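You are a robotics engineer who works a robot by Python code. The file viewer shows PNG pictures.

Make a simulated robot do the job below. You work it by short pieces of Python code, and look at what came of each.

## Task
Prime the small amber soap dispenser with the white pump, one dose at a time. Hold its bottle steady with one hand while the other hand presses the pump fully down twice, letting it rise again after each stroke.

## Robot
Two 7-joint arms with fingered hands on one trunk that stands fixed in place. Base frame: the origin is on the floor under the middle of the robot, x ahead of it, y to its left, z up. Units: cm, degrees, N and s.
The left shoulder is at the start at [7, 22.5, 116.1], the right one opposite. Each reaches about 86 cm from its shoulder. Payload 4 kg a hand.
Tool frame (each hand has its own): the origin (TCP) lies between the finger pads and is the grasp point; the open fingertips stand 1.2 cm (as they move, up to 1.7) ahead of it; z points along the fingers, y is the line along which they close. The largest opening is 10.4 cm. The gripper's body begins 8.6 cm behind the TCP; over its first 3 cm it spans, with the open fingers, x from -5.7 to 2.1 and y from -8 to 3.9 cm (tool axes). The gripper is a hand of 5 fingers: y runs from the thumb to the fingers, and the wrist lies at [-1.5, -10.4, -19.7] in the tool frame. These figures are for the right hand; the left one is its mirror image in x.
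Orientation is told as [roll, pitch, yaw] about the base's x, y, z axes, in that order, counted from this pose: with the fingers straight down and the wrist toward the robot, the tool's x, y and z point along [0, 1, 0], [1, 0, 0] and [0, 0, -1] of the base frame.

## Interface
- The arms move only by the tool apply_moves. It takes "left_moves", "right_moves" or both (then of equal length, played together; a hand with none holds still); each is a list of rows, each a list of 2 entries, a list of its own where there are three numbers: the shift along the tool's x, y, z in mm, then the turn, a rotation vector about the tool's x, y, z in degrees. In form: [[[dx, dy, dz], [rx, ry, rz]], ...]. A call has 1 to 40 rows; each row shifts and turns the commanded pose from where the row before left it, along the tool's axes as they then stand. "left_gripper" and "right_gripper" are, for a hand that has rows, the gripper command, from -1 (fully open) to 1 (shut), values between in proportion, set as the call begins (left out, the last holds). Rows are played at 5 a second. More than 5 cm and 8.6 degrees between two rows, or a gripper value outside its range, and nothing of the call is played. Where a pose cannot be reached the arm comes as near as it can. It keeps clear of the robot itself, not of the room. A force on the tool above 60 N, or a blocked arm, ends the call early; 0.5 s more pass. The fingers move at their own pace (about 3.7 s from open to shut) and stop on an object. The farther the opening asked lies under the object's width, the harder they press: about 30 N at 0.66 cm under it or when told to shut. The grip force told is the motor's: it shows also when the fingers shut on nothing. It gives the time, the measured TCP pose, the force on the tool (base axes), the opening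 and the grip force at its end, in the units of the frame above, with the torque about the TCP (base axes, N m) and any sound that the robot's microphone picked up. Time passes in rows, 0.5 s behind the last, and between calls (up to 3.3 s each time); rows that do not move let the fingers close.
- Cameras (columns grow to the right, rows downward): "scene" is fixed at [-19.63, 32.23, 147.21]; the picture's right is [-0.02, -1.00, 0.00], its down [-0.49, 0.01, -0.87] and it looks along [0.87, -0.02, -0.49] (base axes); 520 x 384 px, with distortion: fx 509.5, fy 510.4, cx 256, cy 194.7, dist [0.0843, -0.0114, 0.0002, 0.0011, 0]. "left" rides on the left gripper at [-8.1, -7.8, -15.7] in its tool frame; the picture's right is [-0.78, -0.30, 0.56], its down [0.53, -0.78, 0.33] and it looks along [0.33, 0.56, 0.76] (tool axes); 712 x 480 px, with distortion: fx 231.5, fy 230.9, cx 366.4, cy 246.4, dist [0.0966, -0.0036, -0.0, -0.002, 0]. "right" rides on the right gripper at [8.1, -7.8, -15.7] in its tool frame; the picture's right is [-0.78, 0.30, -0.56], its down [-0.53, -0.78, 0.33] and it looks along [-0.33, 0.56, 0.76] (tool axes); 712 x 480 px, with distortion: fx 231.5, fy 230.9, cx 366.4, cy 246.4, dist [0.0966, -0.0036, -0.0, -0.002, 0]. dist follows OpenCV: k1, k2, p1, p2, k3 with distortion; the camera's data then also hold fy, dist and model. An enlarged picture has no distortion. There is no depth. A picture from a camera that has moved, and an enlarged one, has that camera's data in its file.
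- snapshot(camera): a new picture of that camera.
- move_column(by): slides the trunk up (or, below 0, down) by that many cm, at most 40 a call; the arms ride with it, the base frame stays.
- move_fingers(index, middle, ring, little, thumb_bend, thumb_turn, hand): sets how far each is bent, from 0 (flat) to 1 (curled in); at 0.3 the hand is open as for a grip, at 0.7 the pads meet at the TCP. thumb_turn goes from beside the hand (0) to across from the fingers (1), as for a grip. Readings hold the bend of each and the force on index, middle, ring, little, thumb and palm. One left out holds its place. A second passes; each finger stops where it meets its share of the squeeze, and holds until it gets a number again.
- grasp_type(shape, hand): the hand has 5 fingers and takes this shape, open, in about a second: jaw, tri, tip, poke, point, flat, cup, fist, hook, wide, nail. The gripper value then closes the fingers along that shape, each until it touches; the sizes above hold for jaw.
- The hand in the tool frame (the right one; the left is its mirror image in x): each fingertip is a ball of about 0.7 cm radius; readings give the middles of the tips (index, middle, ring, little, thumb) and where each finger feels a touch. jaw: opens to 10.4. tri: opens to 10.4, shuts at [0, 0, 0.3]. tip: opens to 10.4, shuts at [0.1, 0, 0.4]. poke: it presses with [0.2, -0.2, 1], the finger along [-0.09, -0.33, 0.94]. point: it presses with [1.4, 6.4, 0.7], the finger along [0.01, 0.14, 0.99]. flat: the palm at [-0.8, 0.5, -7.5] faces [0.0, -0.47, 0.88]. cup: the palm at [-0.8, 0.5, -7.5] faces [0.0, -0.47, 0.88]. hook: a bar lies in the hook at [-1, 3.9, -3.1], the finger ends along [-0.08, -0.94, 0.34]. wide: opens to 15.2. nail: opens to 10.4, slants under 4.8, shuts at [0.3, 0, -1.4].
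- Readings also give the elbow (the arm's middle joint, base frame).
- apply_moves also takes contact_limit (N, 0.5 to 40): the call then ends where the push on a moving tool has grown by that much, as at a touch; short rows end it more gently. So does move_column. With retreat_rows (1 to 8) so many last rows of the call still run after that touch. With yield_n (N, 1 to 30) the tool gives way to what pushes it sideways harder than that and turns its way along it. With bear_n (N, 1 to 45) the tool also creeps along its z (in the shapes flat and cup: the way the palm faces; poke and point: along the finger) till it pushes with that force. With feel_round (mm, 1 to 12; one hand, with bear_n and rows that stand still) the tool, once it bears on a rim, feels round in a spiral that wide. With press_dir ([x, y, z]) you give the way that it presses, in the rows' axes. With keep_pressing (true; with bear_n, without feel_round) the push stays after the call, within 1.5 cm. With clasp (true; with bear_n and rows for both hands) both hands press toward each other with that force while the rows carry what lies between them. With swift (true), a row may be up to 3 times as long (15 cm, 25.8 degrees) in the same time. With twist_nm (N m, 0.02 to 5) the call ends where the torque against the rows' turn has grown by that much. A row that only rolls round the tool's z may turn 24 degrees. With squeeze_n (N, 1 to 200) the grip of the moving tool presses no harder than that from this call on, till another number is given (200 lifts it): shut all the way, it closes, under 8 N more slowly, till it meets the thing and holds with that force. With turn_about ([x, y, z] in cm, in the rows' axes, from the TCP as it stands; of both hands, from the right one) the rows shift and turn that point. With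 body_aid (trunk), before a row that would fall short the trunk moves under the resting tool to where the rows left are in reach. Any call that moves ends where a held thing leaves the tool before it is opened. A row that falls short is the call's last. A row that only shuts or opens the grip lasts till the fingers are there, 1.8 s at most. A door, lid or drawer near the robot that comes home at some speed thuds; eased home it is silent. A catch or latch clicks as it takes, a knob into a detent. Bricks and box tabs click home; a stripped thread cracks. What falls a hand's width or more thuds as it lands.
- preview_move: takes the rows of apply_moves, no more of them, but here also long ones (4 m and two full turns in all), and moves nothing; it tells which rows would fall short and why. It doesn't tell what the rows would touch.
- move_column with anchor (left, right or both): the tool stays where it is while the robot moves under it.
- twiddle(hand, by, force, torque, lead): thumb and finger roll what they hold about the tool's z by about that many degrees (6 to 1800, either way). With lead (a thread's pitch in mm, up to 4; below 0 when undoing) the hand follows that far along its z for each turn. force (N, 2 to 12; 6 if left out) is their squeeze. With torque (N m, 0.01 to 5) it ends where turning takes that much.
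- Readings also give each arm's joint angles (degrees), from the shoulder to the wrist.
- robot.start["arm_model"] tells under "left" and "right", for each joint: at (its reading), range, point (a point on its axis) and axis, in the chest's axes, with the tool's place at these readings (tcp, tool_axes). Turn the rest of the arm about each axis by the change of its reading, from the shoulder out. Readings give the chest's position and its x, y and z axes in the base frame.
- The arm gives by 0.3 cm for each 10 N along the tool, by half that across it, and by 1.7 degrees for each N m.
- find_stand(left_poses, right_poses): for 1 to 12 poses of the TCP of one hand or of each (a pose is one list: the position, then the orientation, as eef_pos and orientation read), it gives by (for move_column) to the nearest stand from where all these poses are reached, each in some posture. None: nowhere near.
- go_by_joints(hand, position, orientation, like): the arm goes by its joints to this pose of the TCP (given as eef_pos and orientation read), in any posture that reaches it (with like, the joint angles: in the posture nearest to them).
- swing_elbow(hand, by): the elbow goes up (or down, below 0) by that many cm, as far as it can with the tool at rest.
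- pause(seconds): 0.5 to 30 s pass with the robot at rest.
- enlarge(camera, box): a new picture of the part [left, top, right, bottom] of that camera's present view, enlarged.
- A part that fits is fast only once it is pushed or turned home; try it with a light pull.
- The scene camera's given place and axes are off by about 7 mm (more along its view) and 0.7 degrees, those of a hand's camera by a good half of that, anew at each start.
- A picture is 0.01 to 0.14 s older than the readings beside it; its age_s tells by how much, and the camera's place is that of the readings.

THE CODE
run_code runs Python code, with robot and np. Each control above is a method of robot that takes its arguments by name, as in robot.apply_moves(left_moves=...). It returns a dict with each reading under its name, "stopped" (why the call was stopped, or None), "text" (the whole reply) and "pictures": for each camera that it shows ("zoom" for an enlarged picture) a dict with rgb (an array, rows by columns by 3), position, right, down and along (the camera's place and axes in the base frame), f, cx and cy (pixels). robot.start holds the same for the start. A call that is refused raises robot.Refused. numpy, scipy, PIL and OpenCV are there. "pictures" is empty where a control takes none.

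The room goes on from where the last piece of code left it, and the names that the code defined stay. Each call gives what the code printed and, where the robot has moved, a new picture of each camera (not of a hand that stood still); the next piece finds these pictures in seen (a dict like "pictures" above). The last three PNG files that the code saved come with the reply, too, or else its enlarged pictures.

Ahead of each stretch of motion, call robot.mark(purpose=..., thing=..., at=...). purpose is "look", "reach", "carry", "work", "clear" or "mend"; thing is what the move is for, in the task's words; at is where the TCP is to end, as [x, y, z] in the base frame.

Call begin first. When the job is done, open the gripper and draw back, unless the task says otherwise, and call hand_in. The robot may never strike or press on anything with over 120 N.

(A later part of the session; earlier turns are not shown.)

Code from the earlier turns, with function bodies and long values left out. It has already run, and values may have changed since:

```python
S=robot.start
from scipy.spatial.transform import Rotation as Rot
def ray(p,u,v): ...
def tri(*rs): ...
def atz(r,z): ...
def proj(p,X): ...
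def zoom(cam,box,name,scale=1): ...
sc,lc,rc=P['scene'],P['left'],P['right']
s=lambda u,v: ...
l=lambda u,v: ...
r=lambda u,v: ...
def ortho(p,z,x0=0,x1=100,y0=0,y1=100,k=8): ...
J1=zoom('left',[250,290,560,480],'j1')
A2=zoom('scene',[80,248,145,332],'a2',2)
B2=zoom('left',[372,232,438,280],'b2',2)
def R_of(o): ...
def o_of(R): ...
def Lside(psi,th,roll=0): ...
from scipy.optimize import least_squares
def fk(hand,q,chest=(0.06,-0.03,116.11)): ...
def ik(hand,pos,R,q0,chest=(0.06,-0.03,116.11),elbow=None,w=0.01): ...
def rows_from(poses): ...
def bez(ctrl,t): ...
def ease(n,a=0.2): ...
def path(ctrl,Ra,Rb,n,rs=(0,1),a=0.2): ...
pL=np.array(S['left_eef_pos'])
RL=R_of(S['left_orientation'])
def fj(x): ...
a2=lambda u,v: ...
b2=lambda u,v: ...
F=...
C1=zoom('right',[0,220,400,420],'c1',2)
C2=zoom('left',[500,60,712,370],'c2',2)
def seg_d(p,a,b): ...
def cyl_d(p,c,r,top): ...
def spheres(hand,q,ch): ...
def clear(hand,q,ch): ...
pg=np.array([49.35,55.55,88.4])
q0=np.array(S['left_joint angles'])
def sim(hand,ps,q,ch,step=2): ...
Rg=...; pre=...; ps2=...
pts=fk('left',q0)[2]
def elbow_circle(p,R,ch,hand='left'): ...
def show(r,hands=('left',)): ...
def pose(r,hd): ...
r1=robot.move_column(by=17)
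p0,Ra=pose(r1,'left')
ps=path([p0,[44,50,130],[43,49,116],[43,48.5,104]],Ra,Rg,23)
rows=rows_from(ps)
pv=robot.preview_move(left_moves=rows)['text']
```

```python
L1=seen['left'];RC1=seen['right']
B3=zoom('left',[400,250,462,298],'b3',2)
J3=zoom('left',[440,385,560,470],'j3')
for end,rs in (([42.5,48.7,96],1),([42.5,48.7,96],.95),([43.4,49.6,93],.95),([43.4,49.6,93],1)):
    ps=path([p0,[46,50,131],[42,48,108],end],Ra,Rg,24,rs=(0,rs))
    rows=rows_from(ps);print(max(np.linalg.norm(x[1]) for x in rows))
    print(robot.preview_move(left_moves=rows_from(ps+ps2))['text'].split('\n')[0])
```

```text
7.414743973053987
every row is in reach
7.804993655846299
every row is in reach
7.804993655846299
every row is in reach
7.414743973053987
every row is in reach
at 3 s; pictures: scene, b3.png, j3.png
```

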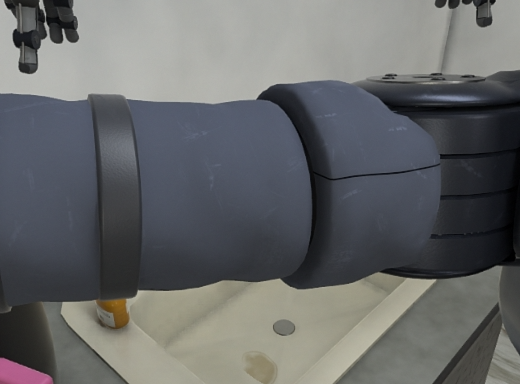

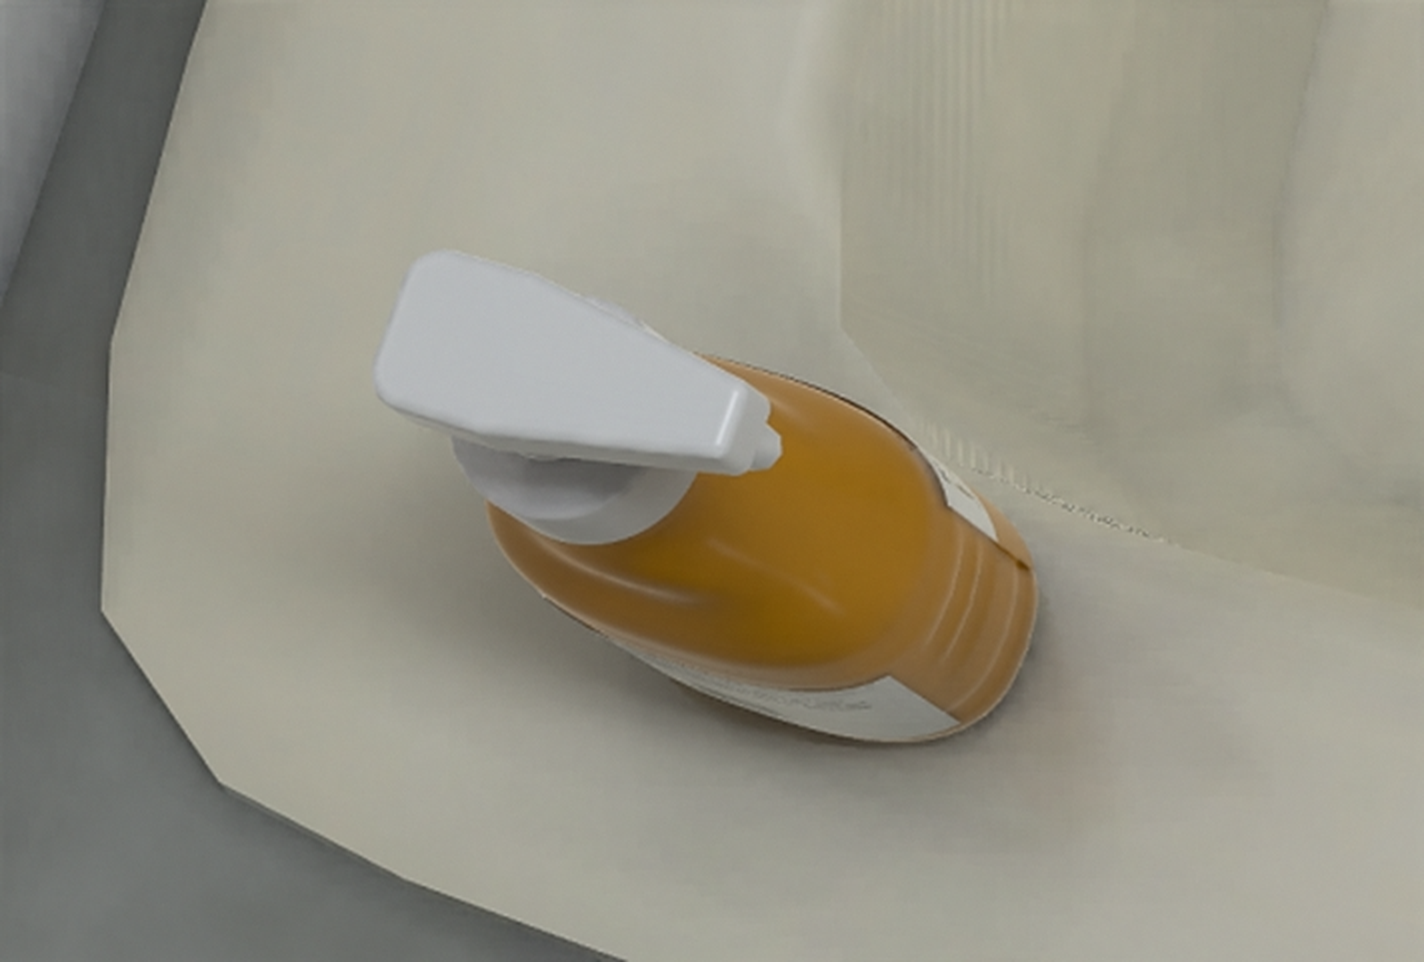

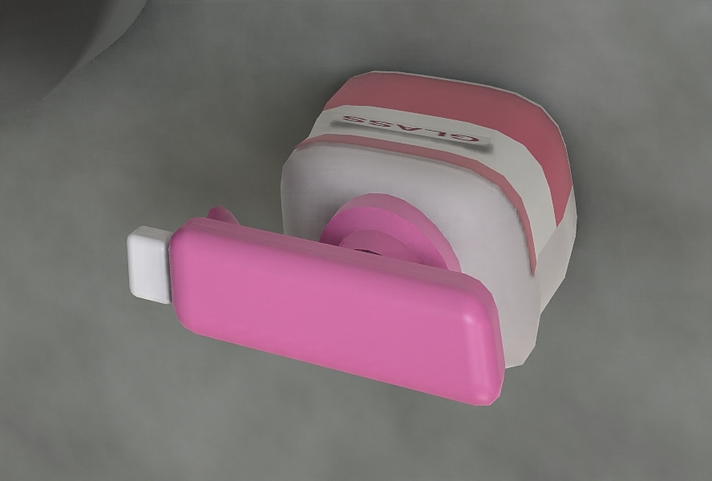

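```python
b3=lambda u,v:ray(B3,(u+.5)/2-.5,(v+.5)/2-.5)
F3={'hl_a':(720,452),'hl_b':(738,390),'lab_top':(888,674),'lab_low':(961,722),'lab2_top':(947,503),'lab2_low':(998,541)}
for k,v in F3.items():print(k,tri(b2(*F[k][1]),b3(*v)),tri(a2(*F[k][0]),b3(*v)))
print('spray',tri(ray(J1,376,420),ray(J3,128,236)),tri(ray(J1,376,456),ray(J3,132,295)))
print([atz(ray(J3,*p),105.5) for p in [(180,232),(185,325),(490,400),(485,300)]])
ch=np.array(r1['chest position'])
ps=path([p0,[46,50,131],[42,48,108],[42.8,49,94.5]],Ra,Rg,24,rs=(0,1))
e0,e1=atz(ray(J3,180,280),104.5),atz(ray(J3,470,350),104.5)
print([(int(p[2]),round(float(min(seg_d(e,e0,e1)-2 for e in elbow_circle(p,R,ch)[1])),1)) for p,R in (ps+ps2)[10::2]])
sim('left',ps+ps2,q0,ch)
```

```text
hl_a (array([47.34, 53.63, 95.96]), [0.01, 0.01]) (array([46.86, 53.66, 97.  ]), [0.24, 0.24])
hl_b (array([47.96, 53.11, 95.84]), [0.01, 0.01]) (array([47.46, 53.05, 96.96]), [0.15, 0.15])
lab_top (array([47.34, 54.9 , 86.1 ]), [0.03, 0.03]) (array([46.9 , 54.84, 87.3 ]), [0.19, 0.19])
lab_low (array([47.19, 54.83, 83.29]), [0.04, 0.04]) (array([46.88, 54.83, 84.17]), [0.19, 0.19])
lab2_top (array([48.87, 52.99, 86.61]), [0.04, 0.04]) (array([48.27, 52.89, 88.15]), [0.17, 0.17])
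lab2_low (array([48.73, 52.92, 84.72]), [0.05, 0.05]) (array([48.31, 52.89, 85.81]), [0.17, 0.17])
spray (array([ 21.23,  59.66, 104.24]), [0.03, 0.03]) (array([ 20.07,  60.21, 104.2 ]), [0.01, 0.01])
[array([ 21.13,  57.89, 105.5 ]), array([ 19.39,  58.76, 105.5 ]), array([ 16.68,  52.85, 105.5 ]), array([ 18.32,  51.89, 105.5 ])]
[(122, 10.3), (118, 15.6), (113, 18.3), (108, 16.6), (102, 12.7), (98, 9.5), (95, 8.3), (94, 8.1), (89, 8.2), (88, 8.5), (91, 8.1), (93, 8.4), (93, 8.2), (91, 12.0), (88, 15.5), (87, 15.8)]
[ 33.  52. 134.] [ 77. 112. -42. 110. 106. -84.   4.] 0.0 el [ -4.  54. 137.] [22.7, 27.0, 20.9, 43.2, 35.8, 44.3]
[ 34.  52. 134.] [ 77. 113. -43. 111. 104. -81.   7.] 0.0 el [ -4.  54. 137.] [22.4, 26.7, 20.4, 43.2, 35.6, 43.8]
[ 36.  51. 133.] [ 77. 114. -47. 115.  99. -73.  18.] 0.0 el [ -4.  53. 137.] [21.2, 25.9, 19.2, 43.2, 34.9, 42.5]
[ 39.  51. 130.] [ 77. 116. -54. 122.  87. -61.  38.] 0.0 el [ -6.  53. 137.] [19.2, 24.2, 18.1, 43.2, 32.8, 40.4]
[ 41.  50. 127.] [ 78. 117. -64. 131.  65. -55.  66.] 0.0 el [ -6.  53. 137.] [17.2, 22.5, 17.5, 39.9, 28.9, 38.0]
[ 42.  50. 123.] [ 81. 114. -79. 138.  37. -58.  97.] 0.0 el [ -5.  53. 135.] [14.0, 21.1, 17.7, 35.5, 24.4, 33.5]
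[ 43.  49. 118.] [ 80. 108. -93. 141.  13. -70. 126.] 0.0 el [ -1.  55. 134.] [9.1, 18.1, 17.9, 30.7, 20.0, 28.8]
[ 43.  49. 113.] [  75.   97. -104.  139.   -1.  -87.  151.] 0.0 el [  5.  56. 133.] [4.8, 13.7, 18.5, 25.9, 15.6, 24.6]
[ 43.  49. 108.] [  55.   83.  -94.  132.   -5. -103.  172.] 0.0 el [ 12.  55. 130.] [4.3, 9.7, 19.5, 21.0, 10.6, 21.1]
[ 43.  49. 103.] [   8.   66.  -45.  122.  -16. -110.  172.] 0.0 el [ 10.  52. 119.] [5.0, 4.9, 20.7, 16.5, 7.0, 18.6]
[43. 49. 98.] [  -0.   48.  -31.  111.  -29. -109.  172.] 0.0 el [  9.  46. 110.] [5.3, 1.3, 21.8, 10.9, 5.0, 17.2]
[43. 49. 95.] [  -2.   34.  -21.  103.  -39. -105.  172.] 0.0 el [  8.  41. 105.] [5.5, 4.9, 22.5, 7.4, 5.5, 16.8]
[43. 49. 95.] [  -3.   30.  -18.  100.  -43. -103.  172.] 0.0 el [  8.  38. 104.] [5.5, 6.9, 22.7, 6.3, 5.6, 16.8]
[48. 54. 90.] [  4.  22.  -8.  80. -49. -86. 172.] 0.0 el [ 11.  34. 103.] [5.1, 8.8, 16.0, 1.7, 1.6, 14.8]
[49. 56. 89.] [  7.  19.  -3.  74. -53. -78. 171.] 0.0 el [ 13.  33. 102.] [5.4, 9.6, 13.3, 0.6, 1.5, 13.5]
[49. 52. 91.] [ -2.  22.  -5.  89. -50. -74. 165.] 0.0 el [  8.  35. 103.] [6.9, 8.5, 14.6, 3.1, -1.1, 14.5]
[48. 42. 93.] [-11.  23. -12. 104. -51. -71. 161.] 0.0 el [  3.  35. 103.] [14.0, 11.1, 21.0, 4.9, 3.3, 11.3]
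[47. 28. 93.] [-14.  20. -25. 110. -59. -68. 158.] 0.0 el [  1.  33. 102.] [25.2, 15.0, 30.1, 5.1, 16.9, 13.0]
[47. 14. 92.] [-12.  15. -38. 107. -65. -62. 157.] 0.0 el [  2.  30. 101.] [32.6, 17.1, 39.5, 3.6, 30.0, 17.5]
[46.  5. 89.] [ -8.  13. -46.  99. -68. -52. 159.] 0.0 el [  4.  29. 101.] [32.3, 17.1, 46.2, 0.5, 38.2, 25.1]
[46.  3. 87.] [ -6.  15. -48.  95. -68. -47. 161.] 0.0 el [  5.  29. 101.] [31.2, 16.1, 47.5, -1.2, 39.4, 27.1]
at 3 s; pictures: none, as the robot has not moved
```

```python
rows=rows_from(ps)
pv=robot.preview_move(left_moves=rows)['text'];print(pv)
if pv.startswith('every row'):
    r2=robot.apply_moves(left_moves=rows,left_gripper=-0.65);show(r2)
    L2=r2['pictures']['left'];print(proj(L2,[[49.3,55.5,83.5],[49.3,55.5,97.3]]))
```

```text
every row is in reach
left fingertips at the last pose, as now bent (base frame): [[39.0, 53.3, 95.0], [38.5, 52.9, 93.4], [37.7, 52.2, 92.1], [36.2, 50.4, 91.5], [47.0, 44.7, 94.5]]
stopped None t 8.5 chest [0.06, 0.01, 133.18]
{'eef_pos': [42.76, 48.86, 94.59], 'orientation': [-66.1, -0.2, 135.0], 'wrist_force': [-0.3, -0.2, 0.5], 'torque': [0.0, 0.01, 0.03], 'width': 8.31, 'grasp_force': 0.1, 'shape': 'jaw', 'bend': [0.37, 0.37, 0.37, 0.38, 0.39, 0.98], 'finger forces': [0.0, 0.0, 0.0, 0.1, 0.1, 0.0], 'fingertips': [[-0.59, 5.05, 0.4], [1.09, 5.02, 0.48], [2.65, 5.13, 0.02], [4.31, 5.05, -1.66], [-0.06, -5.07, 0.28]], 'joint angles': [-2.3, 29.8, -18.2, 100.0, -42.8, -103.6, 172.1], 'elbow': [7.74, 38.31, 104.3], "joints allow a turn about the tool's z of": [210.0, -70.0]}
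{}
Traceback (most recent call last):
  File "code13", line 6, in <module>
    L2=r2['pictures']['left'];print(proj(L2,[[49.3,55.5,83.5],[49.3,55.5,97.3]]))
       ~~~~~~~~~~~~~~^^^^^^^^
KeyError: 'left'
at 8 s; pictures: scene, left
```

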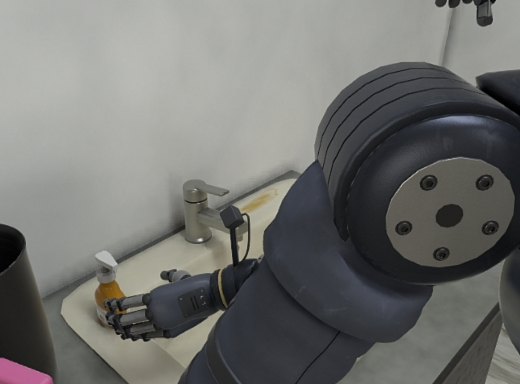

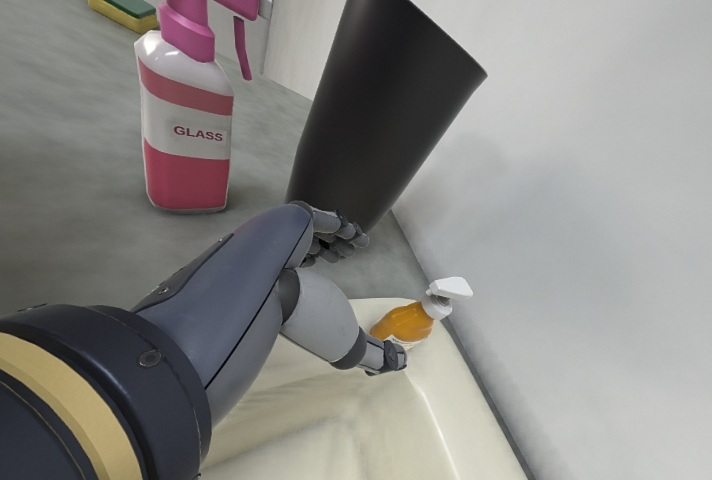

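```python
L2=seen['left'];SC2=seen['scene']
B4=zoom('left',[350,268,490,380],'b4',2)
A4=zoom('scene',[85,240,205,345],'a4',2)
F4=zoom('left',[290,195,400,275],'f4',1)
```

```text
at 8 s; pictures: b4.png, a4.png, f4.png
```

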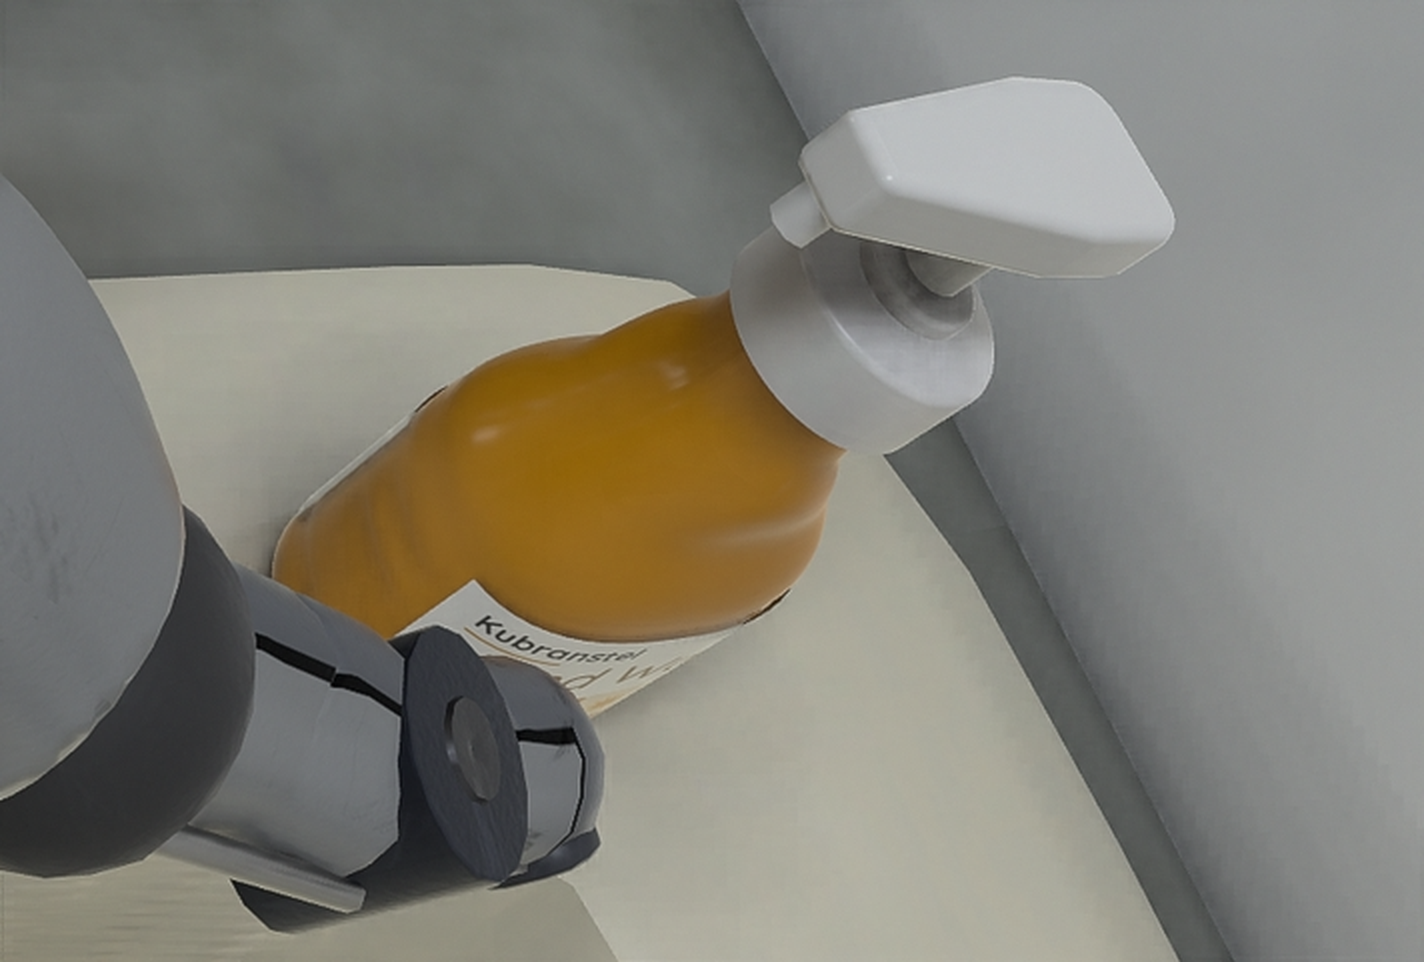

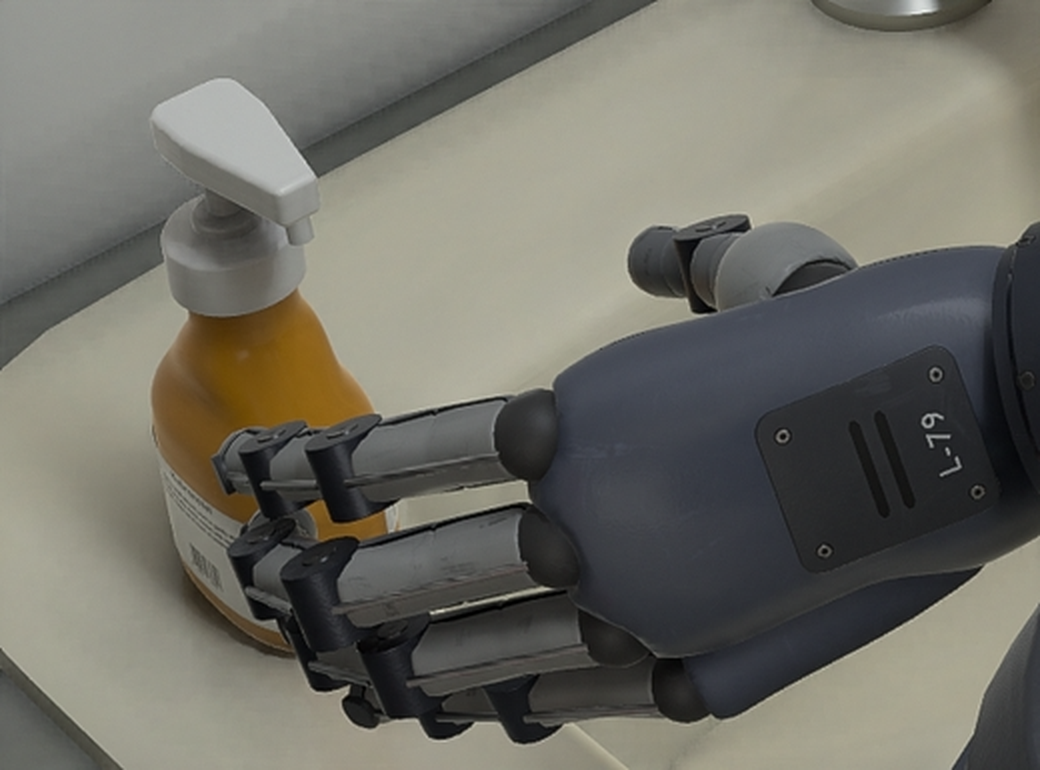

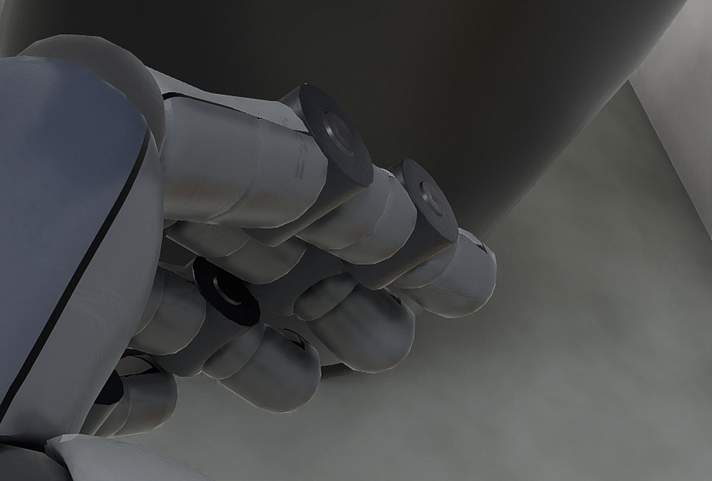

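```python
def h2(uv): return ((uv[0]+.5)/2-.5,(uv[1]+.5)/2-.5)
def h3(uv): return ((uv[0]+.5)/3-.5,(uv[1]+.5)/3-.5)
OBS=[]  # cam, picture, uv, point name or xyz, sigma(cm)
for k,(a,b) in F.items():
    sg=0.12 if k.startswith(('hl','noz')) else 0.05
    OBS+=[('scene',A2,h2(a),k,sg),('left',B2,h2(b),k,sg)]
for k,v in F3.items():OBS.append(('left',B3,h2(v),k,0.1))
for k,v in {'hl_a':(856,115),'hl_b':(889,179),'noz':(790,222),'lab2_top':(474,579),'c2':(528,264),'c1':(671,282),'c0':(970,568)}.items():OBS.append(('left',B4,h2(v),k,0.12 if k.startswith(('hl','noz','c0')) else 0.05))
for k,a,b,c in [('c1',(74,470),(60,695),(102,609)),('c2',(54,595),(183,895),(220,783)),('c0',(228,341),(85,385),(112,345))]:
    sg=0.15 if k=='c0' else 0.06
    OBS+=[('scene',A2,h2(a),k,sg),('left',B2,h2(b),k,sg),('left',B3,h2(c),k,sg+.04)]
OBS+=[('scene',sc,h3((875,511)),'cc',.3),('left',lc,h2((880,105)),'cc',.4),('right',rc,h2((665,237)),'cc',.4),('right',RC1,(312.5,151),'cc',.5),('left',L1,(454,98),'cc',.5),
 ('scene',sc,h3((709,746)),'of',.15),('right',rc,h2((431,292)),'of',.15),('right',RC1,(211.5,184),'of',.3),
 ('left',C2,h2((811,371)),'dr',.1),('right',C1,h2((696,136)),'dr',.1),('right',RC1,(211.5,253),'dr',.3),('left',L1,(526,212),'dr',.3),
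 ('scene',sc,h3((1242,686)),'soap',.3),('right',C1,h2((1264,137)),'soap',.3),('left',L1,(619,66),'soap',.4),
 ('scene',sc,h3((675,577)),'lev',.25),('left',C2,h2((519,173)),'lev',.25),('right',rc,h2((370,164)),'lev',.25)]
p2,R2=pose(r2,'left');tips=[p2+R2@np.array(t) for t in r2['left_fingertips']]
for i,uv in enumerate([(452,272),(371,331),(280,371),(137,394)]):OBS.append(('left',F4,uv,tips[i],0.12))
OBS+=[('left',B4,h2((510,755)),tips[4],0.2),('scene',A4,h2((662,262)),tips[4],0.2)]
pr0,Rr0=pose(S,'right')
OBS+=[('right',C1,h2((1320,125)),pr0+Rr0@np.array(S['right_fingertips'][0]),0.2),('right',C1,h2((1372,165)),pr0+Rr0@np.array(S['right_fingertips'][1]),0.2)]
print(proj(F4,tips[:4]).round(0),proj(B4,tips[4])*2,proj(A4,tips[4])*2)
def corr(p,x):
    Rc=np.stack([p['right'],p['down'],p['along']],1);Rn=Rc@Rot.from_rotvec(np.radians(x[3:])).as_matrix()
    q=dict(p);q['position']=p['position']+Rc@x[:3];q['right'],q['down'],q['along']=Rn.T;return q
def ba(OBS):
    names=sorted({o[3] for o in OBS if isinstance(o[3],str)});ci={'scene':0,'left':6,'right':12}
    X0=np.concatenate([np.zeros(18)]+[tri(*[ray(o[1],*o[2]) for o in OBS if isinstance(o[3],str) and o[3]==n])[0] for n in names])
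    pri=np.array([.5,.5,.9,.5,.5,.5]+[.3,.3,.5,.3,.3,.3]*2)
    def f(x):
        e=[x[:18]/pri]
        for c,p,uv,n,sg in OBS:
            X=x[18+3*names.index(n):][:3] if isinstance(n,str) else n
            o,d=ray(corr(p,x[ci[c]:ci[c]+6]),*uv);e.append(np.cross(X-o,d)/sg)
        return np.concatenate(e)
    r=least_squares(f,X0,loss='soft_l1');x=r.x
    print('res',np.linalg.norm(r.fun[18:].reshape(-1,3),axis=1).round(1))
    return {c:x[i:i+6] for c,i in ci.items()},{n:x[18+3*i:21+3*i].round(2) for i,n in enumerate(names)}
CAL,PT=ba(OBS);print({k:v.round(2) for k,v in CAL.items()});print(PT)
cr=lambda c,p,uv:ray(corr(p,CAL[c]),*uv)
# collar's lower rim as a circle
rs=[cr('scene',A2,h2(u)) for u in [(385,303),(410,319),(450,323),(500,312),(540,286)]]+[cr('left',B2,h2(u)) for u in [(450,520),(510,535),(570,515),(620,470),(648,415)]]+[cr('left',B4,h2(u)) for u in [(730,295),(745,350),(790,412),(840,447),(875,455)]]
def fitc(rs,x0):
    r=least_squares(lambda x:[np.linalg.norm((o+d*(x[2]-o[2])/d[2])[:2]-x[:2])-x[3] for o,d in rs],x0);return r.x.round(2),r.fun.round(2)
print('collar',fitc(rs,[49.3,55.5,93,1.6]))
for z in (83.0,83.4,83.8):
    print(z,[atz(cr('left',B2,h2(p)),z)[:2].tolist() for p in [(880,812),(960,817),(1040,795),(1090,735),(1120,640)]])
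    print(z,[atz(cr('scene',A2,h2(p)),z)[:2].tolist() for p in [(440,692),(490,730),(550,744),(620,727),(665,690)]])
```

```text
[[440. 270.]
 [364. 330.]
 [273. 367.]
 [126. 393.]] [[484.14892316 753.70290323]] [[671.22424521 287.08086904]]
res [ 0.8  0.6  0.3  1.2  0.2  0.8  0.1  0.8  0.5  2.1  0.4  1.4  0.3  1.1
  1.7  1.   2.   2.5  2.5  2.3  1.5  1.2  1.4 10.1 31.1 34.8  8.7  0.9
  1.8  1.6  0.7  2.4  1.4  0.9  1.1  0.8  0.3  1.   0.8  0.2  1.1  0.2
  0.3  0.5  0.3  0.2  0.6  1.3  0.7  0.7  0.9  0.6  1.2  0.3  0.7  0.8
  0.8  2.   2.1  0.7  0.4  0.5]
{'scene': array([-0.55, -0.12,  2.36, -0.6 ,  0.27, -0.33]), 'left': array([-0.54, -0.48,  0.65, -0.95,  1.04, -0.84]), 'right': array([ 0.1 ,  0.26,  0.15, -0.2 , -0.17, -0.31])}
{'c0': array([58.43, 63.46, 83.2 ]), 'c1': array([54.27, 65.33, 83.21]), 'c2': array([50.92, 64.73, 83.06]), 'cc': array([108.71,  19.57,  81.18]), 'dr': array([59.84, 24.68, 70.31]), 'hl_a': array([46.89, 53.35, 96.32]), 'hl_b': array([47.41, 52.75, 96.35]), 'lab2_low': array([47.92, 52.49, 85.61]), 'lab2_top': array([48.05, 52.55, 87.76]), 'lab_low': array([46.41, 54.34, 84.11]), 'lab_top': array([46.49, 54.38, 87.13]), 'lev': array([68.38, 36.55, 97.15]), 'noz': array([47.38, 53.19, 94.74]), 'of': array([73.92, 34.62, 79.92]), 'soap': array([74.71, -4.22, 84.47])}
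collar (array([49.79, 55.55, 92.11,  1.71]), array([-0.05,  0.09,  0.15,  0.17,  0.09, -0.11,  0.02,  0.05,  0.05,
        0.02, -0.34, -0.18, -0.05,  0.03,  0.06]))
83.0 [[47.46, 56.21], [46.93, 55.39], [46.69, 54.44], [47.03, 53.62], [47.85, 52.82]]
83.0 [[48.33, 56.85], [47.33, 55.71], [46.96, 54.53], [47.37, 53.33], [48.32, 52.68]]
83.4 [[47.29, 56.12], [46.76, 55.3], [46.52, 54.36], [46.86, 53.54], [47.68, 52.75]]
83.4 [[47.91, 56.7], [46.92, 55.56], [46.55, 54.39], [46.96, 53.2], [47.9, 52.56]]
83.8 [[47.12, 56.02], [46.6, 55.2], [46.36, 54.27], [46.69, 53.46], [47.51, 52.68]]
83.8 [[47.49, 56.55], [46.51, 55.41], [46.14, 54.25], [46.55, 53.07], [47.49, 52.43]]
at 8 s; pictures: none, as the robot has not moved
```

```python
OBS=[o for o in OBS if not(o[1] is B4 and isinstance(o[3],str) and o[3] in('c0','c1','c2'))]
CAL,PT=ba(OBS);print({k:v.round(2) for k,v in CAL.items()});print(PT)
print({k:(proj(corr(B4,CAL['left']),PT[k])*2).round(0) for k in ('c0','c1','c2','lab2_top')})
def rep():
    rs=[cr('scene',A2,h2(u)) for u in [(385,303),(410,319),(450,323),(500,312),(540,286)]]+[cr('left',B2,h2(u)) for u in [(510,535),(570,515),(620,470),(648,415)]]+[cr('left',B4,h2(u)) for u in [(730,295),(745,350),(790,412),(840,447),(875,455)]]
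    print('collar',fitc(rs,[49.3,55.5,93,1.6]))
    for z in (83.0,83.4,83.8):
        print(z,[atz(cr('left',B2,h2(p)),z)[:2].tolist() for p in [(880,812),(960,817),(1040,795),(1090,735),(1120,640)]])
        print(z,[atz(cr('scene',A2,h2(p)),z)[:2].tolist() for p in [(440,692),(490,730),(550,744),(620,727),(665,690)]])
rep()
```

```text
res [0.7 0.3 0.5 0.1 0.  0.2 0.1 0.3 0.8 0.7 0.4 0.6 0.4 0.5 0.3 0.2 0.3 0.5
 0.3 0.4 0.2 0.3 0.4 0.8 0.4 0.3 0.7 0.1 0.4 0.7 0.1 0.2 0.3 0.2 0.1 0.4
 0.1 0.2 0.2 0.4 0.5 0.1 0.1 0.8 0.2 0.3 0.3 0.1 0.4 0.7 0.3 0.6 0.3 0.2
 0.6 0.5 0.1 0.4 0.3]
{'scene': array([-0.03,  0.31,  0.57, -0.3 ,  0.15,  0.29]), 'left': array([-0.07, -0.07,  0.02, -0.06, -0.13,  0.  ]), 'right': array([ 0.07,  0.25,  0.34, -0.17,  0.06, -0.01])}
{'c0': array([60.29, 64.7 , 81.7 ]), 'c1': array([56.3 , 66.77, 81.65]), 'c2': array([52.77, 66.17, 81.47]), 'cc': array([109.15,  19.12,  81.48]), 'dr': array([60.7 , 24.69, 69.21]), 'hl_a': array([47.53, 53.85, 95.84]), 'hl_b': array([48.09, 53.26, 95.84]), 'lab2_low': array([48.97, 53.15, 84.47]), 'lab2_top': array([48.92, 53.13, 86.8 ]), 'lab_low': array([47.48, 55.12, 82.87]), 'lab_top': array([47.49, 55.1 , 86.06]), 'lev': array([68.67, 36.29, 97.23]), 'noz': array([47.9, 53.6, 94.3]), 'of': array([74.74, 34.58, 79.37]), 'soap': array([75.6 , -5.04, 83.43])}
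{'c0': array([[969., 571.]]), 'c1': array([[820., 370.]]), 'c2': array([[669., 288.]]), 'lab2_top': array([[476., 576.]])}
collar (array([50.56, 56.1 , 91.21,  1.56]), array([ 0.01,  0.01, -0.01,  0.  ,  0.03, -0.01, -0.01, -0.01,  0.01,
       -0.  ,  0.  , -0.01, -0.01, -0.01]))
83.0 [[48.05, 56.73], [47.48, 55.89], [47.21, 54.93], [47.54, 54.09], [48.37, 53.27]]
83.0 [[48.18, 57.24], [47.14, 56.07], [46.74, 54.87], [47.15, 53.64], [48.11, 52.98]]
83.4 [[47.86, 56.62], [47.3, 55.79], [47.04, 54.84], [47.37, 54.0], [48.19, 53.19]]
83.4 [[47.76, 57.09], [46.73, 55.92], [46.33, 54.72], [46.73, 53.51], [47.69, 52.85]]
83.8 [[47.68, 56.51], [47.13, 55.69], [46.87, 54.74], [47.19, 53.92], [48.0, 53.11]]
83.8 [[47.33, 56.93], [46.31, 55.77], [45.91, 54.58], [46.32, 53.37], [47.26, 52.72]]
at 8 s; pictures: none, as the robot has not moved
```

```python
curves={'base':[cr('left',B2,h2(p)) for p in [(960,817),(1040,795),(1090,735),(1120,640)]]+[cr('scene',A2,h2(p)) for p in [(440,692),(490,730),(550,744),(620,727),(665,690)]],
 'l1':[cr('scene',A2,h2(p)) for p in [(523,593),(480,585),(440,563),(400,530),(368,492)]]+[cr('left',B2,h2(p)) for p in [(911,714),(860,733),(800,738),(740,731),(660,710)]],
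 'l2':[cr('left',B4,h2(p)) for p in [(474,579),(510,610),(560,632),(620,640),(680,637),(740,624)]]}
def fe(x,ret=False):
    c=x[:2];ph,a,b,n,zb=x[2:];e=[]
    for k,z in (('base',zb),('l1',86.06),('l2',86.8)):
        for o,d in curves[k]:
            q=(o+d*(z-o[2])/d[2])[:2]-c;u=q@[np.cos(ph),np.sin(ph)];v=q@[-np.sin(ph),np.cos(ph)]
            e.append(((abs(u/a)**n+abs(v/b)**n)**(1/n)-1)*2.5)
            if ret:print(k,round(u,2),round(v,2))
    return e+list(1*(c-[50.56,56.1]))
r_=least_squares(fe,[50.56,56.1,.75,3,2.1,2.5,82.4]);print(r_.x.round(2),np.degrees(r_.x[2]),np.round(r_.fun,2));_=fe(r_.x,True)
for th in (24,28):
  for psi in (40,43):
    Rt=Lside(psi,th);tp=np.array([50.56,56.1,87.1])
    print(psi,th,robot.preview_move(left_moves=rows_from(path([p2,tp],R2,Rt,8)))['text'])
```

```text
[50.57 56.09  0.76  3.35  2.15  2.68 82.27] 43.37241853085453 [-0.03 -0.03 -0.07 -0.08  0.01  0.02 -0.    0.07 -0.02  0.01 -0.02 -0.04
 -0.02 -0.02  0.01  0.01  0.02  0.03  0.03  0.08  0.03 -0.01 -0.02  0.01
 -0.    0.01 -0.01]
base -2.02 1.89
base -2.89 1.37
base -3.23 0.52
base -3.19 -0.66
base -0.19 2.16
base -1.76 2.02
base -2.89 1.41
base -3.44 0.23
base -3.2 -0.92
l1 -2.92 1.4
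l1 -2.16 1.85
l1 -1.11 2.06
l1 0.23 2.12
l1 1.61 2.01
l1 -2.92 1.41
l1 -2.41 1.77
l1 -1.73 2.02
l1 -0.98 2.14
l1 0.08 2.18
l2 -3.28 -1.04
l2 -2.87 -1.49
l2 -2.16 -1.86
l2 -1.18 -2.08
l2 -0.1 -2.15
l2 1.11 -2.1
40 24 every row is in reach
left fingertips at the last pose, as now bent (base frame): [[47.8, 60.2, 87.5], [47.3, 59.8, 85.9], [46.4, 59.2, 84.6], [44.8, 57.8, 83.8], [54.0, 52.3, 87.0]]
43 24 every row is in reach
left fingertips at the last pose, as now bent (base frame): [[47.6, 60.1, 87.5], [47.1, 59.6, 85.9], [46.2, 59.0, 84.6], [44.7, 57.5, 83.8], [54.2, 52.5, 87.0]]
40 28 every row is in reach
left fingertips at the last pose, as now bent (base frame): [[47.8, 60.2, 87.4], [47.2, 59.7, 85.9], [46.3, 59.1, 84.7], [44.6, 57.7, 84.1], [54.0, 52.3, 87.0]]
43 28 every row is in reach
left fingertips at the last pose, as now bent (base frame): [[47.6, 60.1, 87.4], [47.0, 59.6, 85.9], [46.1, 58.9, 84.7], [44.6, 57.4, 84.1], [54.2, 52.5, 87.0]]
at 8 s; pictures: scene
```

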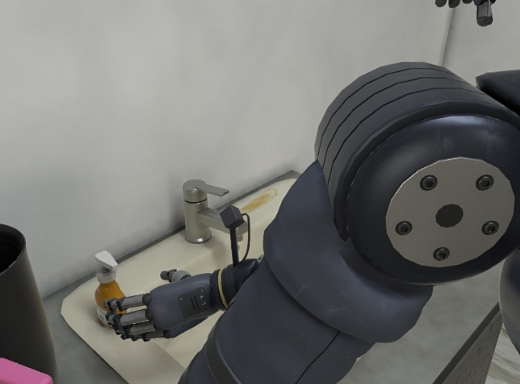

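```python
BC=np.array([50.57,56.09]);u=np.array([np.cos(np.radians(43.2)),np.sin(np.radians(43.2))])
Rg=Lside(43.2,26,10);pg=np.r_[BC+0.2*u,86.6]
ps=path([p2,[46,51.8,89.5],pg],R2,Rg,9,rs=(0,.7),a=0.3)
rows=rows_from(ps)
pv=robot.preview_move(left_moves=rows)['text'];print(pv)
if pv.startswith('every row'):
    robot.mark(purpose='reach',thing='bottle of the amber soap dispenser',at=pg.round(1).tolist())
    r3=robot.apply_moves(left_moves=rows,squeeze_n=18);show(r3)
    B5=zoom('left',[290,200,490,390],'b5',2)
    A5=zoom('scene',[65,240,185,345],'a5',2)
```

```text
every row is in reach
left fingertips at the last pose, as now bent (base frame): [[48.1, 60.3, 87.7], [47.4, 60.0, 86.2], [46.4, 59.6, 85.0], [44.6, 58.3, 84.3], [54.1, 52.4, 85.7]]
stopped None t 10.6 chest [0.04, 0.02, 133.18]
{'eef_pos': [50.77, 56.19, 86.73], 'orientation': [-63.7, -8.9, 128.6], 'wrist_force': [-0.8, 1.0, 0.8], 'torque': [-0.02, -0.02, -0.03], 'width': 8.31, 'grasp_force': 0.1, 'shape': 'jaw', 'bend': [0.37, 0.37, 0.37, 0.38, 0.39, 0.98], 'finger forces': [0.0, 0.1, 0.0, 0.0, 0.0, 0.1], 'fingertips': [[-0.59, 5.05, 0.4], [1.09, 5.02, 0.48], [2.65, 5.13, 0.02], [4.31, 5.05, -1.66], [-0.06, -5.07, 0.28]], 'joint angles': [10.8, 23.7, -13.3, 64.2, -51.5, -77.8, 172.0], 'elbow': [14.76, 35.5, 103.56], "joints allow a turn about the tool's z of": [190.0, -220.0]}
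{}
at 11 s; pictures: scene, left, b5.png, a5.png
```

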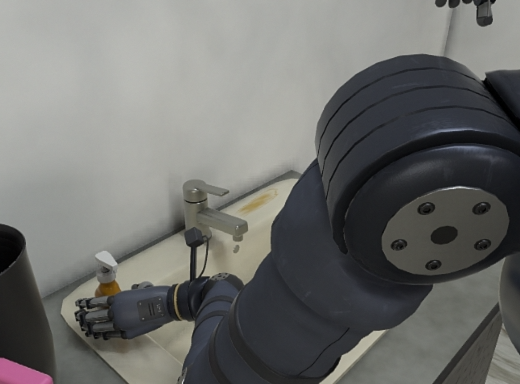

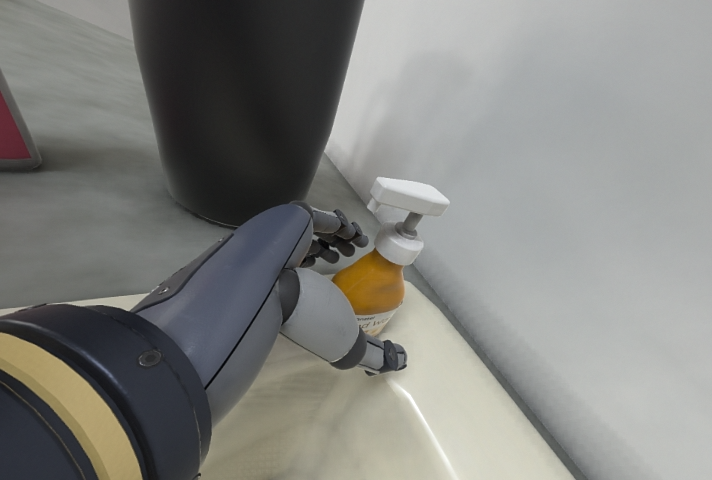

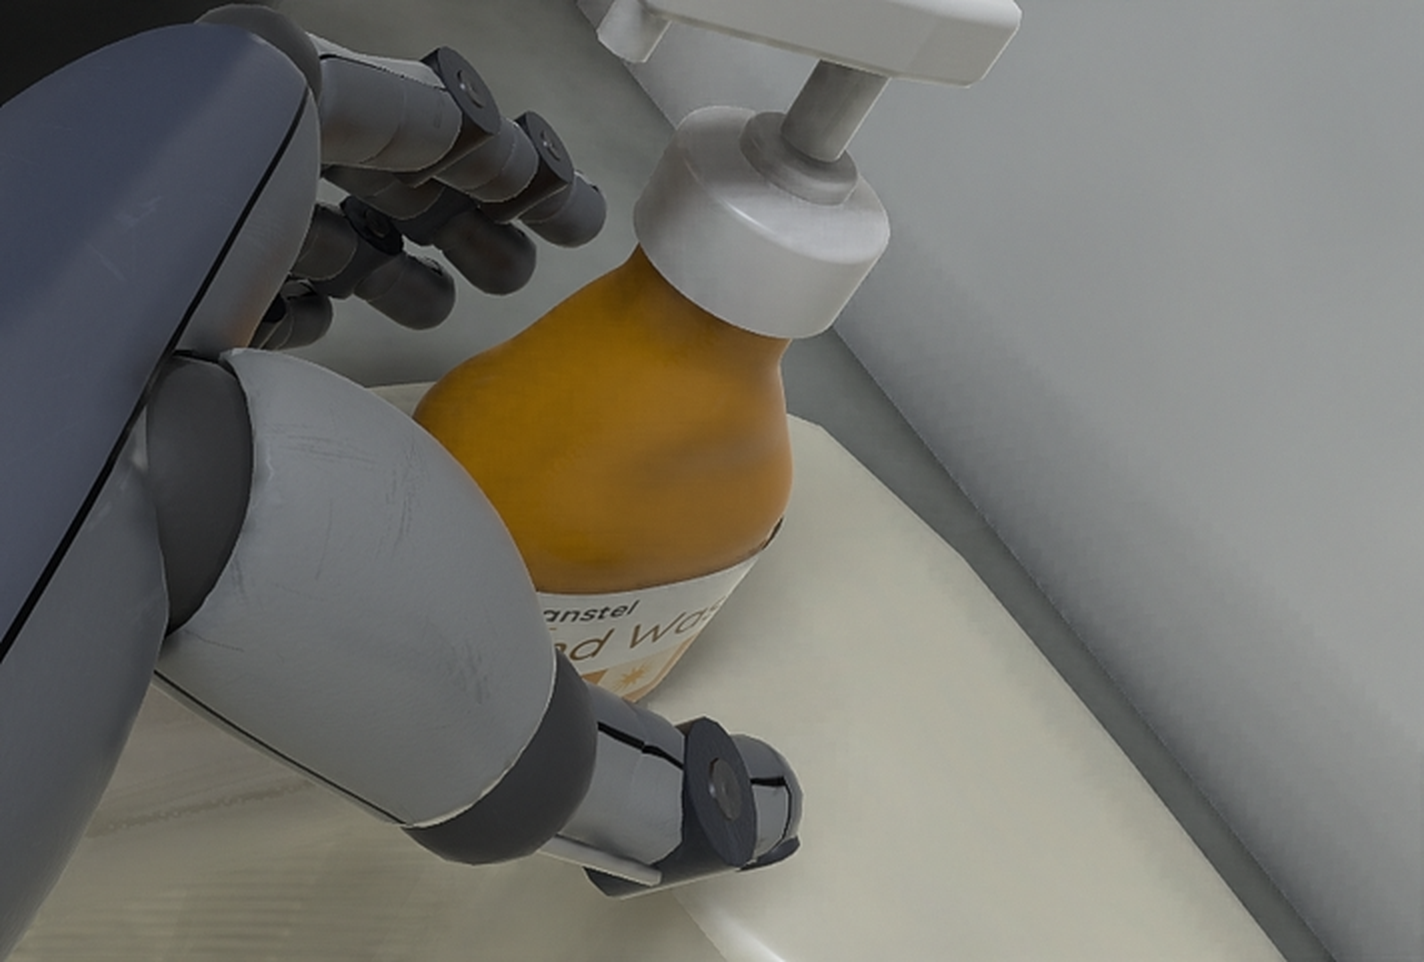

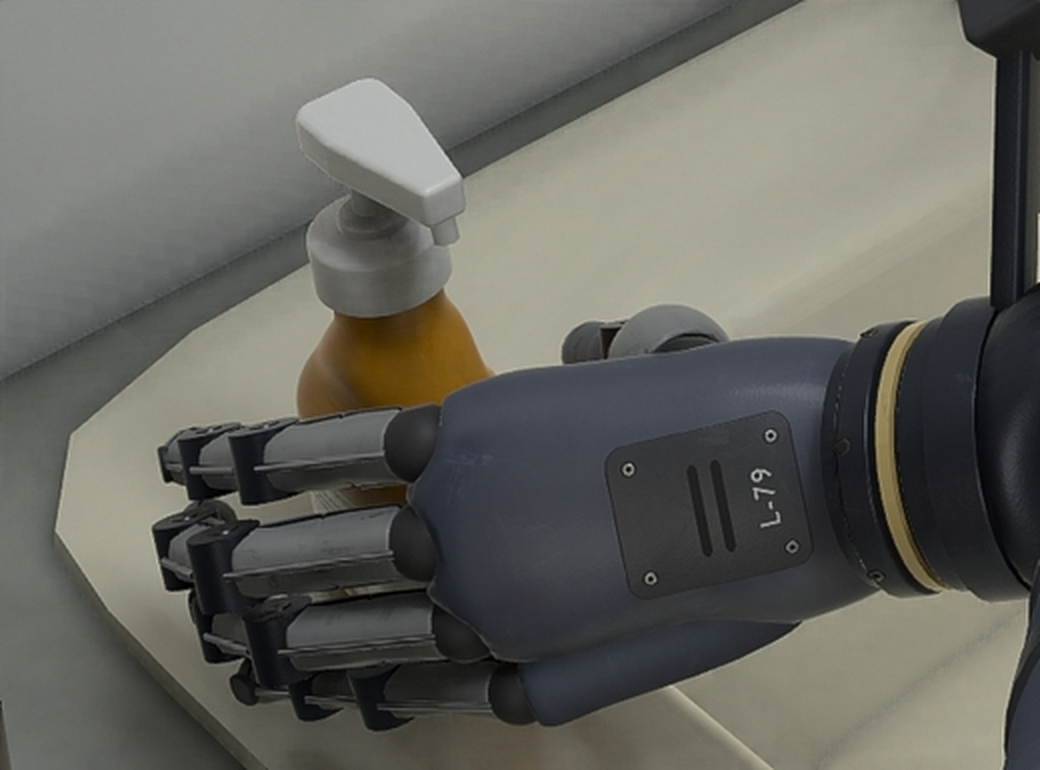

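```python
rs=[cr('left',B5,h2(u_)) for u_ in [(635,222),(648,262),(690,303),(740,329),(790,338),(822,331)]]
r_=least_squares(lambda x:[np.linalg.norm((o+d*(x[2]-o[2])/d[2])[:2]-x[:2])-1.56 for o,d in rs]+[0.3*(x[2]-91.21)],[50.5,56.1,91.2]);print(r_.x.round(2),r_.fun.round(2))
BOX=[330,160,470,300]
B6=zoom('left',BOX,'b6',1)
if np.linalg.norm(r_.x[:2]-BC)<0.4:
    r4=robot.move_fingers(hand='left',index=0.7,middle=0.7,ring=0.7,thumb_bend=0.7);show(r4)
```

```text
[50.48 56.08 91.13] [-0.05  0.02  0.03  0.   -0.03 -0.01 -0.02]
stopped None t 11.9 chest [0.03, 0.02, 133.19]
{'eef_pos': [50.72, 56.2, 86.69], 'orientation': [-63.7, -9.0, 128.7], 'wrist_force': [-1.9, -0.6, 0.6], 'mean force': [-0.21, -0.11, 0.14], 'torque': [0.03, 0.07, 0.05], 'width': 3.52, 'grasp_force': 13.8, 'shape': 'fingers', 'bend': [0.44, 0.46, 0.5, 0.38, 0.69, 0.99], 'finger forces': [5.5, 4.3, 4.5, 0.1, 13.8, 0.0], 'fingertips': [[-0.86, 3.8, 0.73], [1.31, 3.68, 0.82], [3.1, 3.12, 0.36], [4.37, 4.97, -1.48], [-0.49, -1.16, 0.46]], 'touch': [[-0.75, 3.23, 0.58], [1.18, 3.12, 0.82], [2.89, 2.74, 0.42], None, [-0.3, -0.72, 0.43]], 'joint angles': [10.8, 23.7, -13.3, 64.1, -51.5, -77.8, 172.0], 'elbow': [14.76, 35.5, 103.56]}
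{}
at 12 s; pictures: scene, left, b6.png
```

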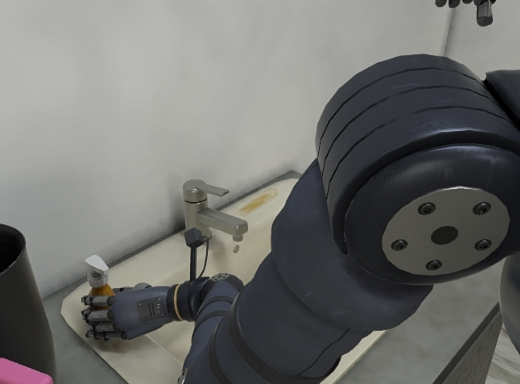

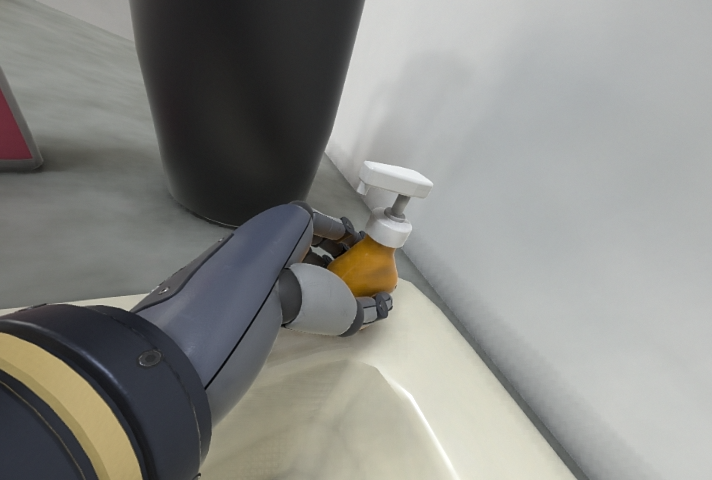

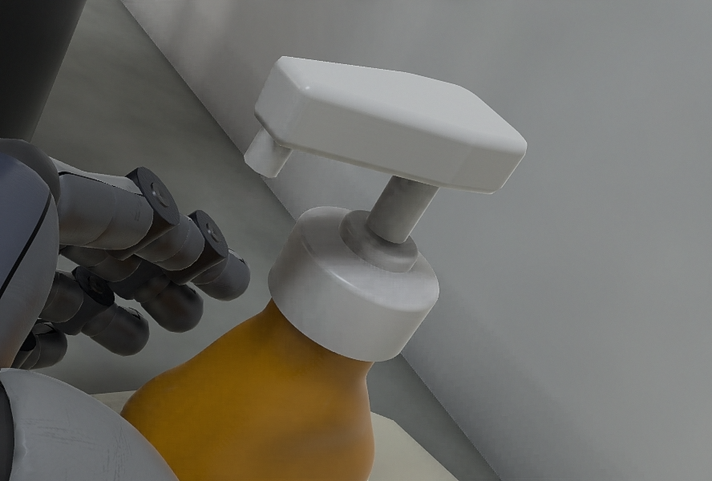

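```python
BOX=[315,150,455,345]
B7=zoom('left',BOX,'b7',2)
A7=zoom('scene',[65,240,185,345],'a7',2)
```

```text
at 12 s; pictures: b7.png, a7.png
```

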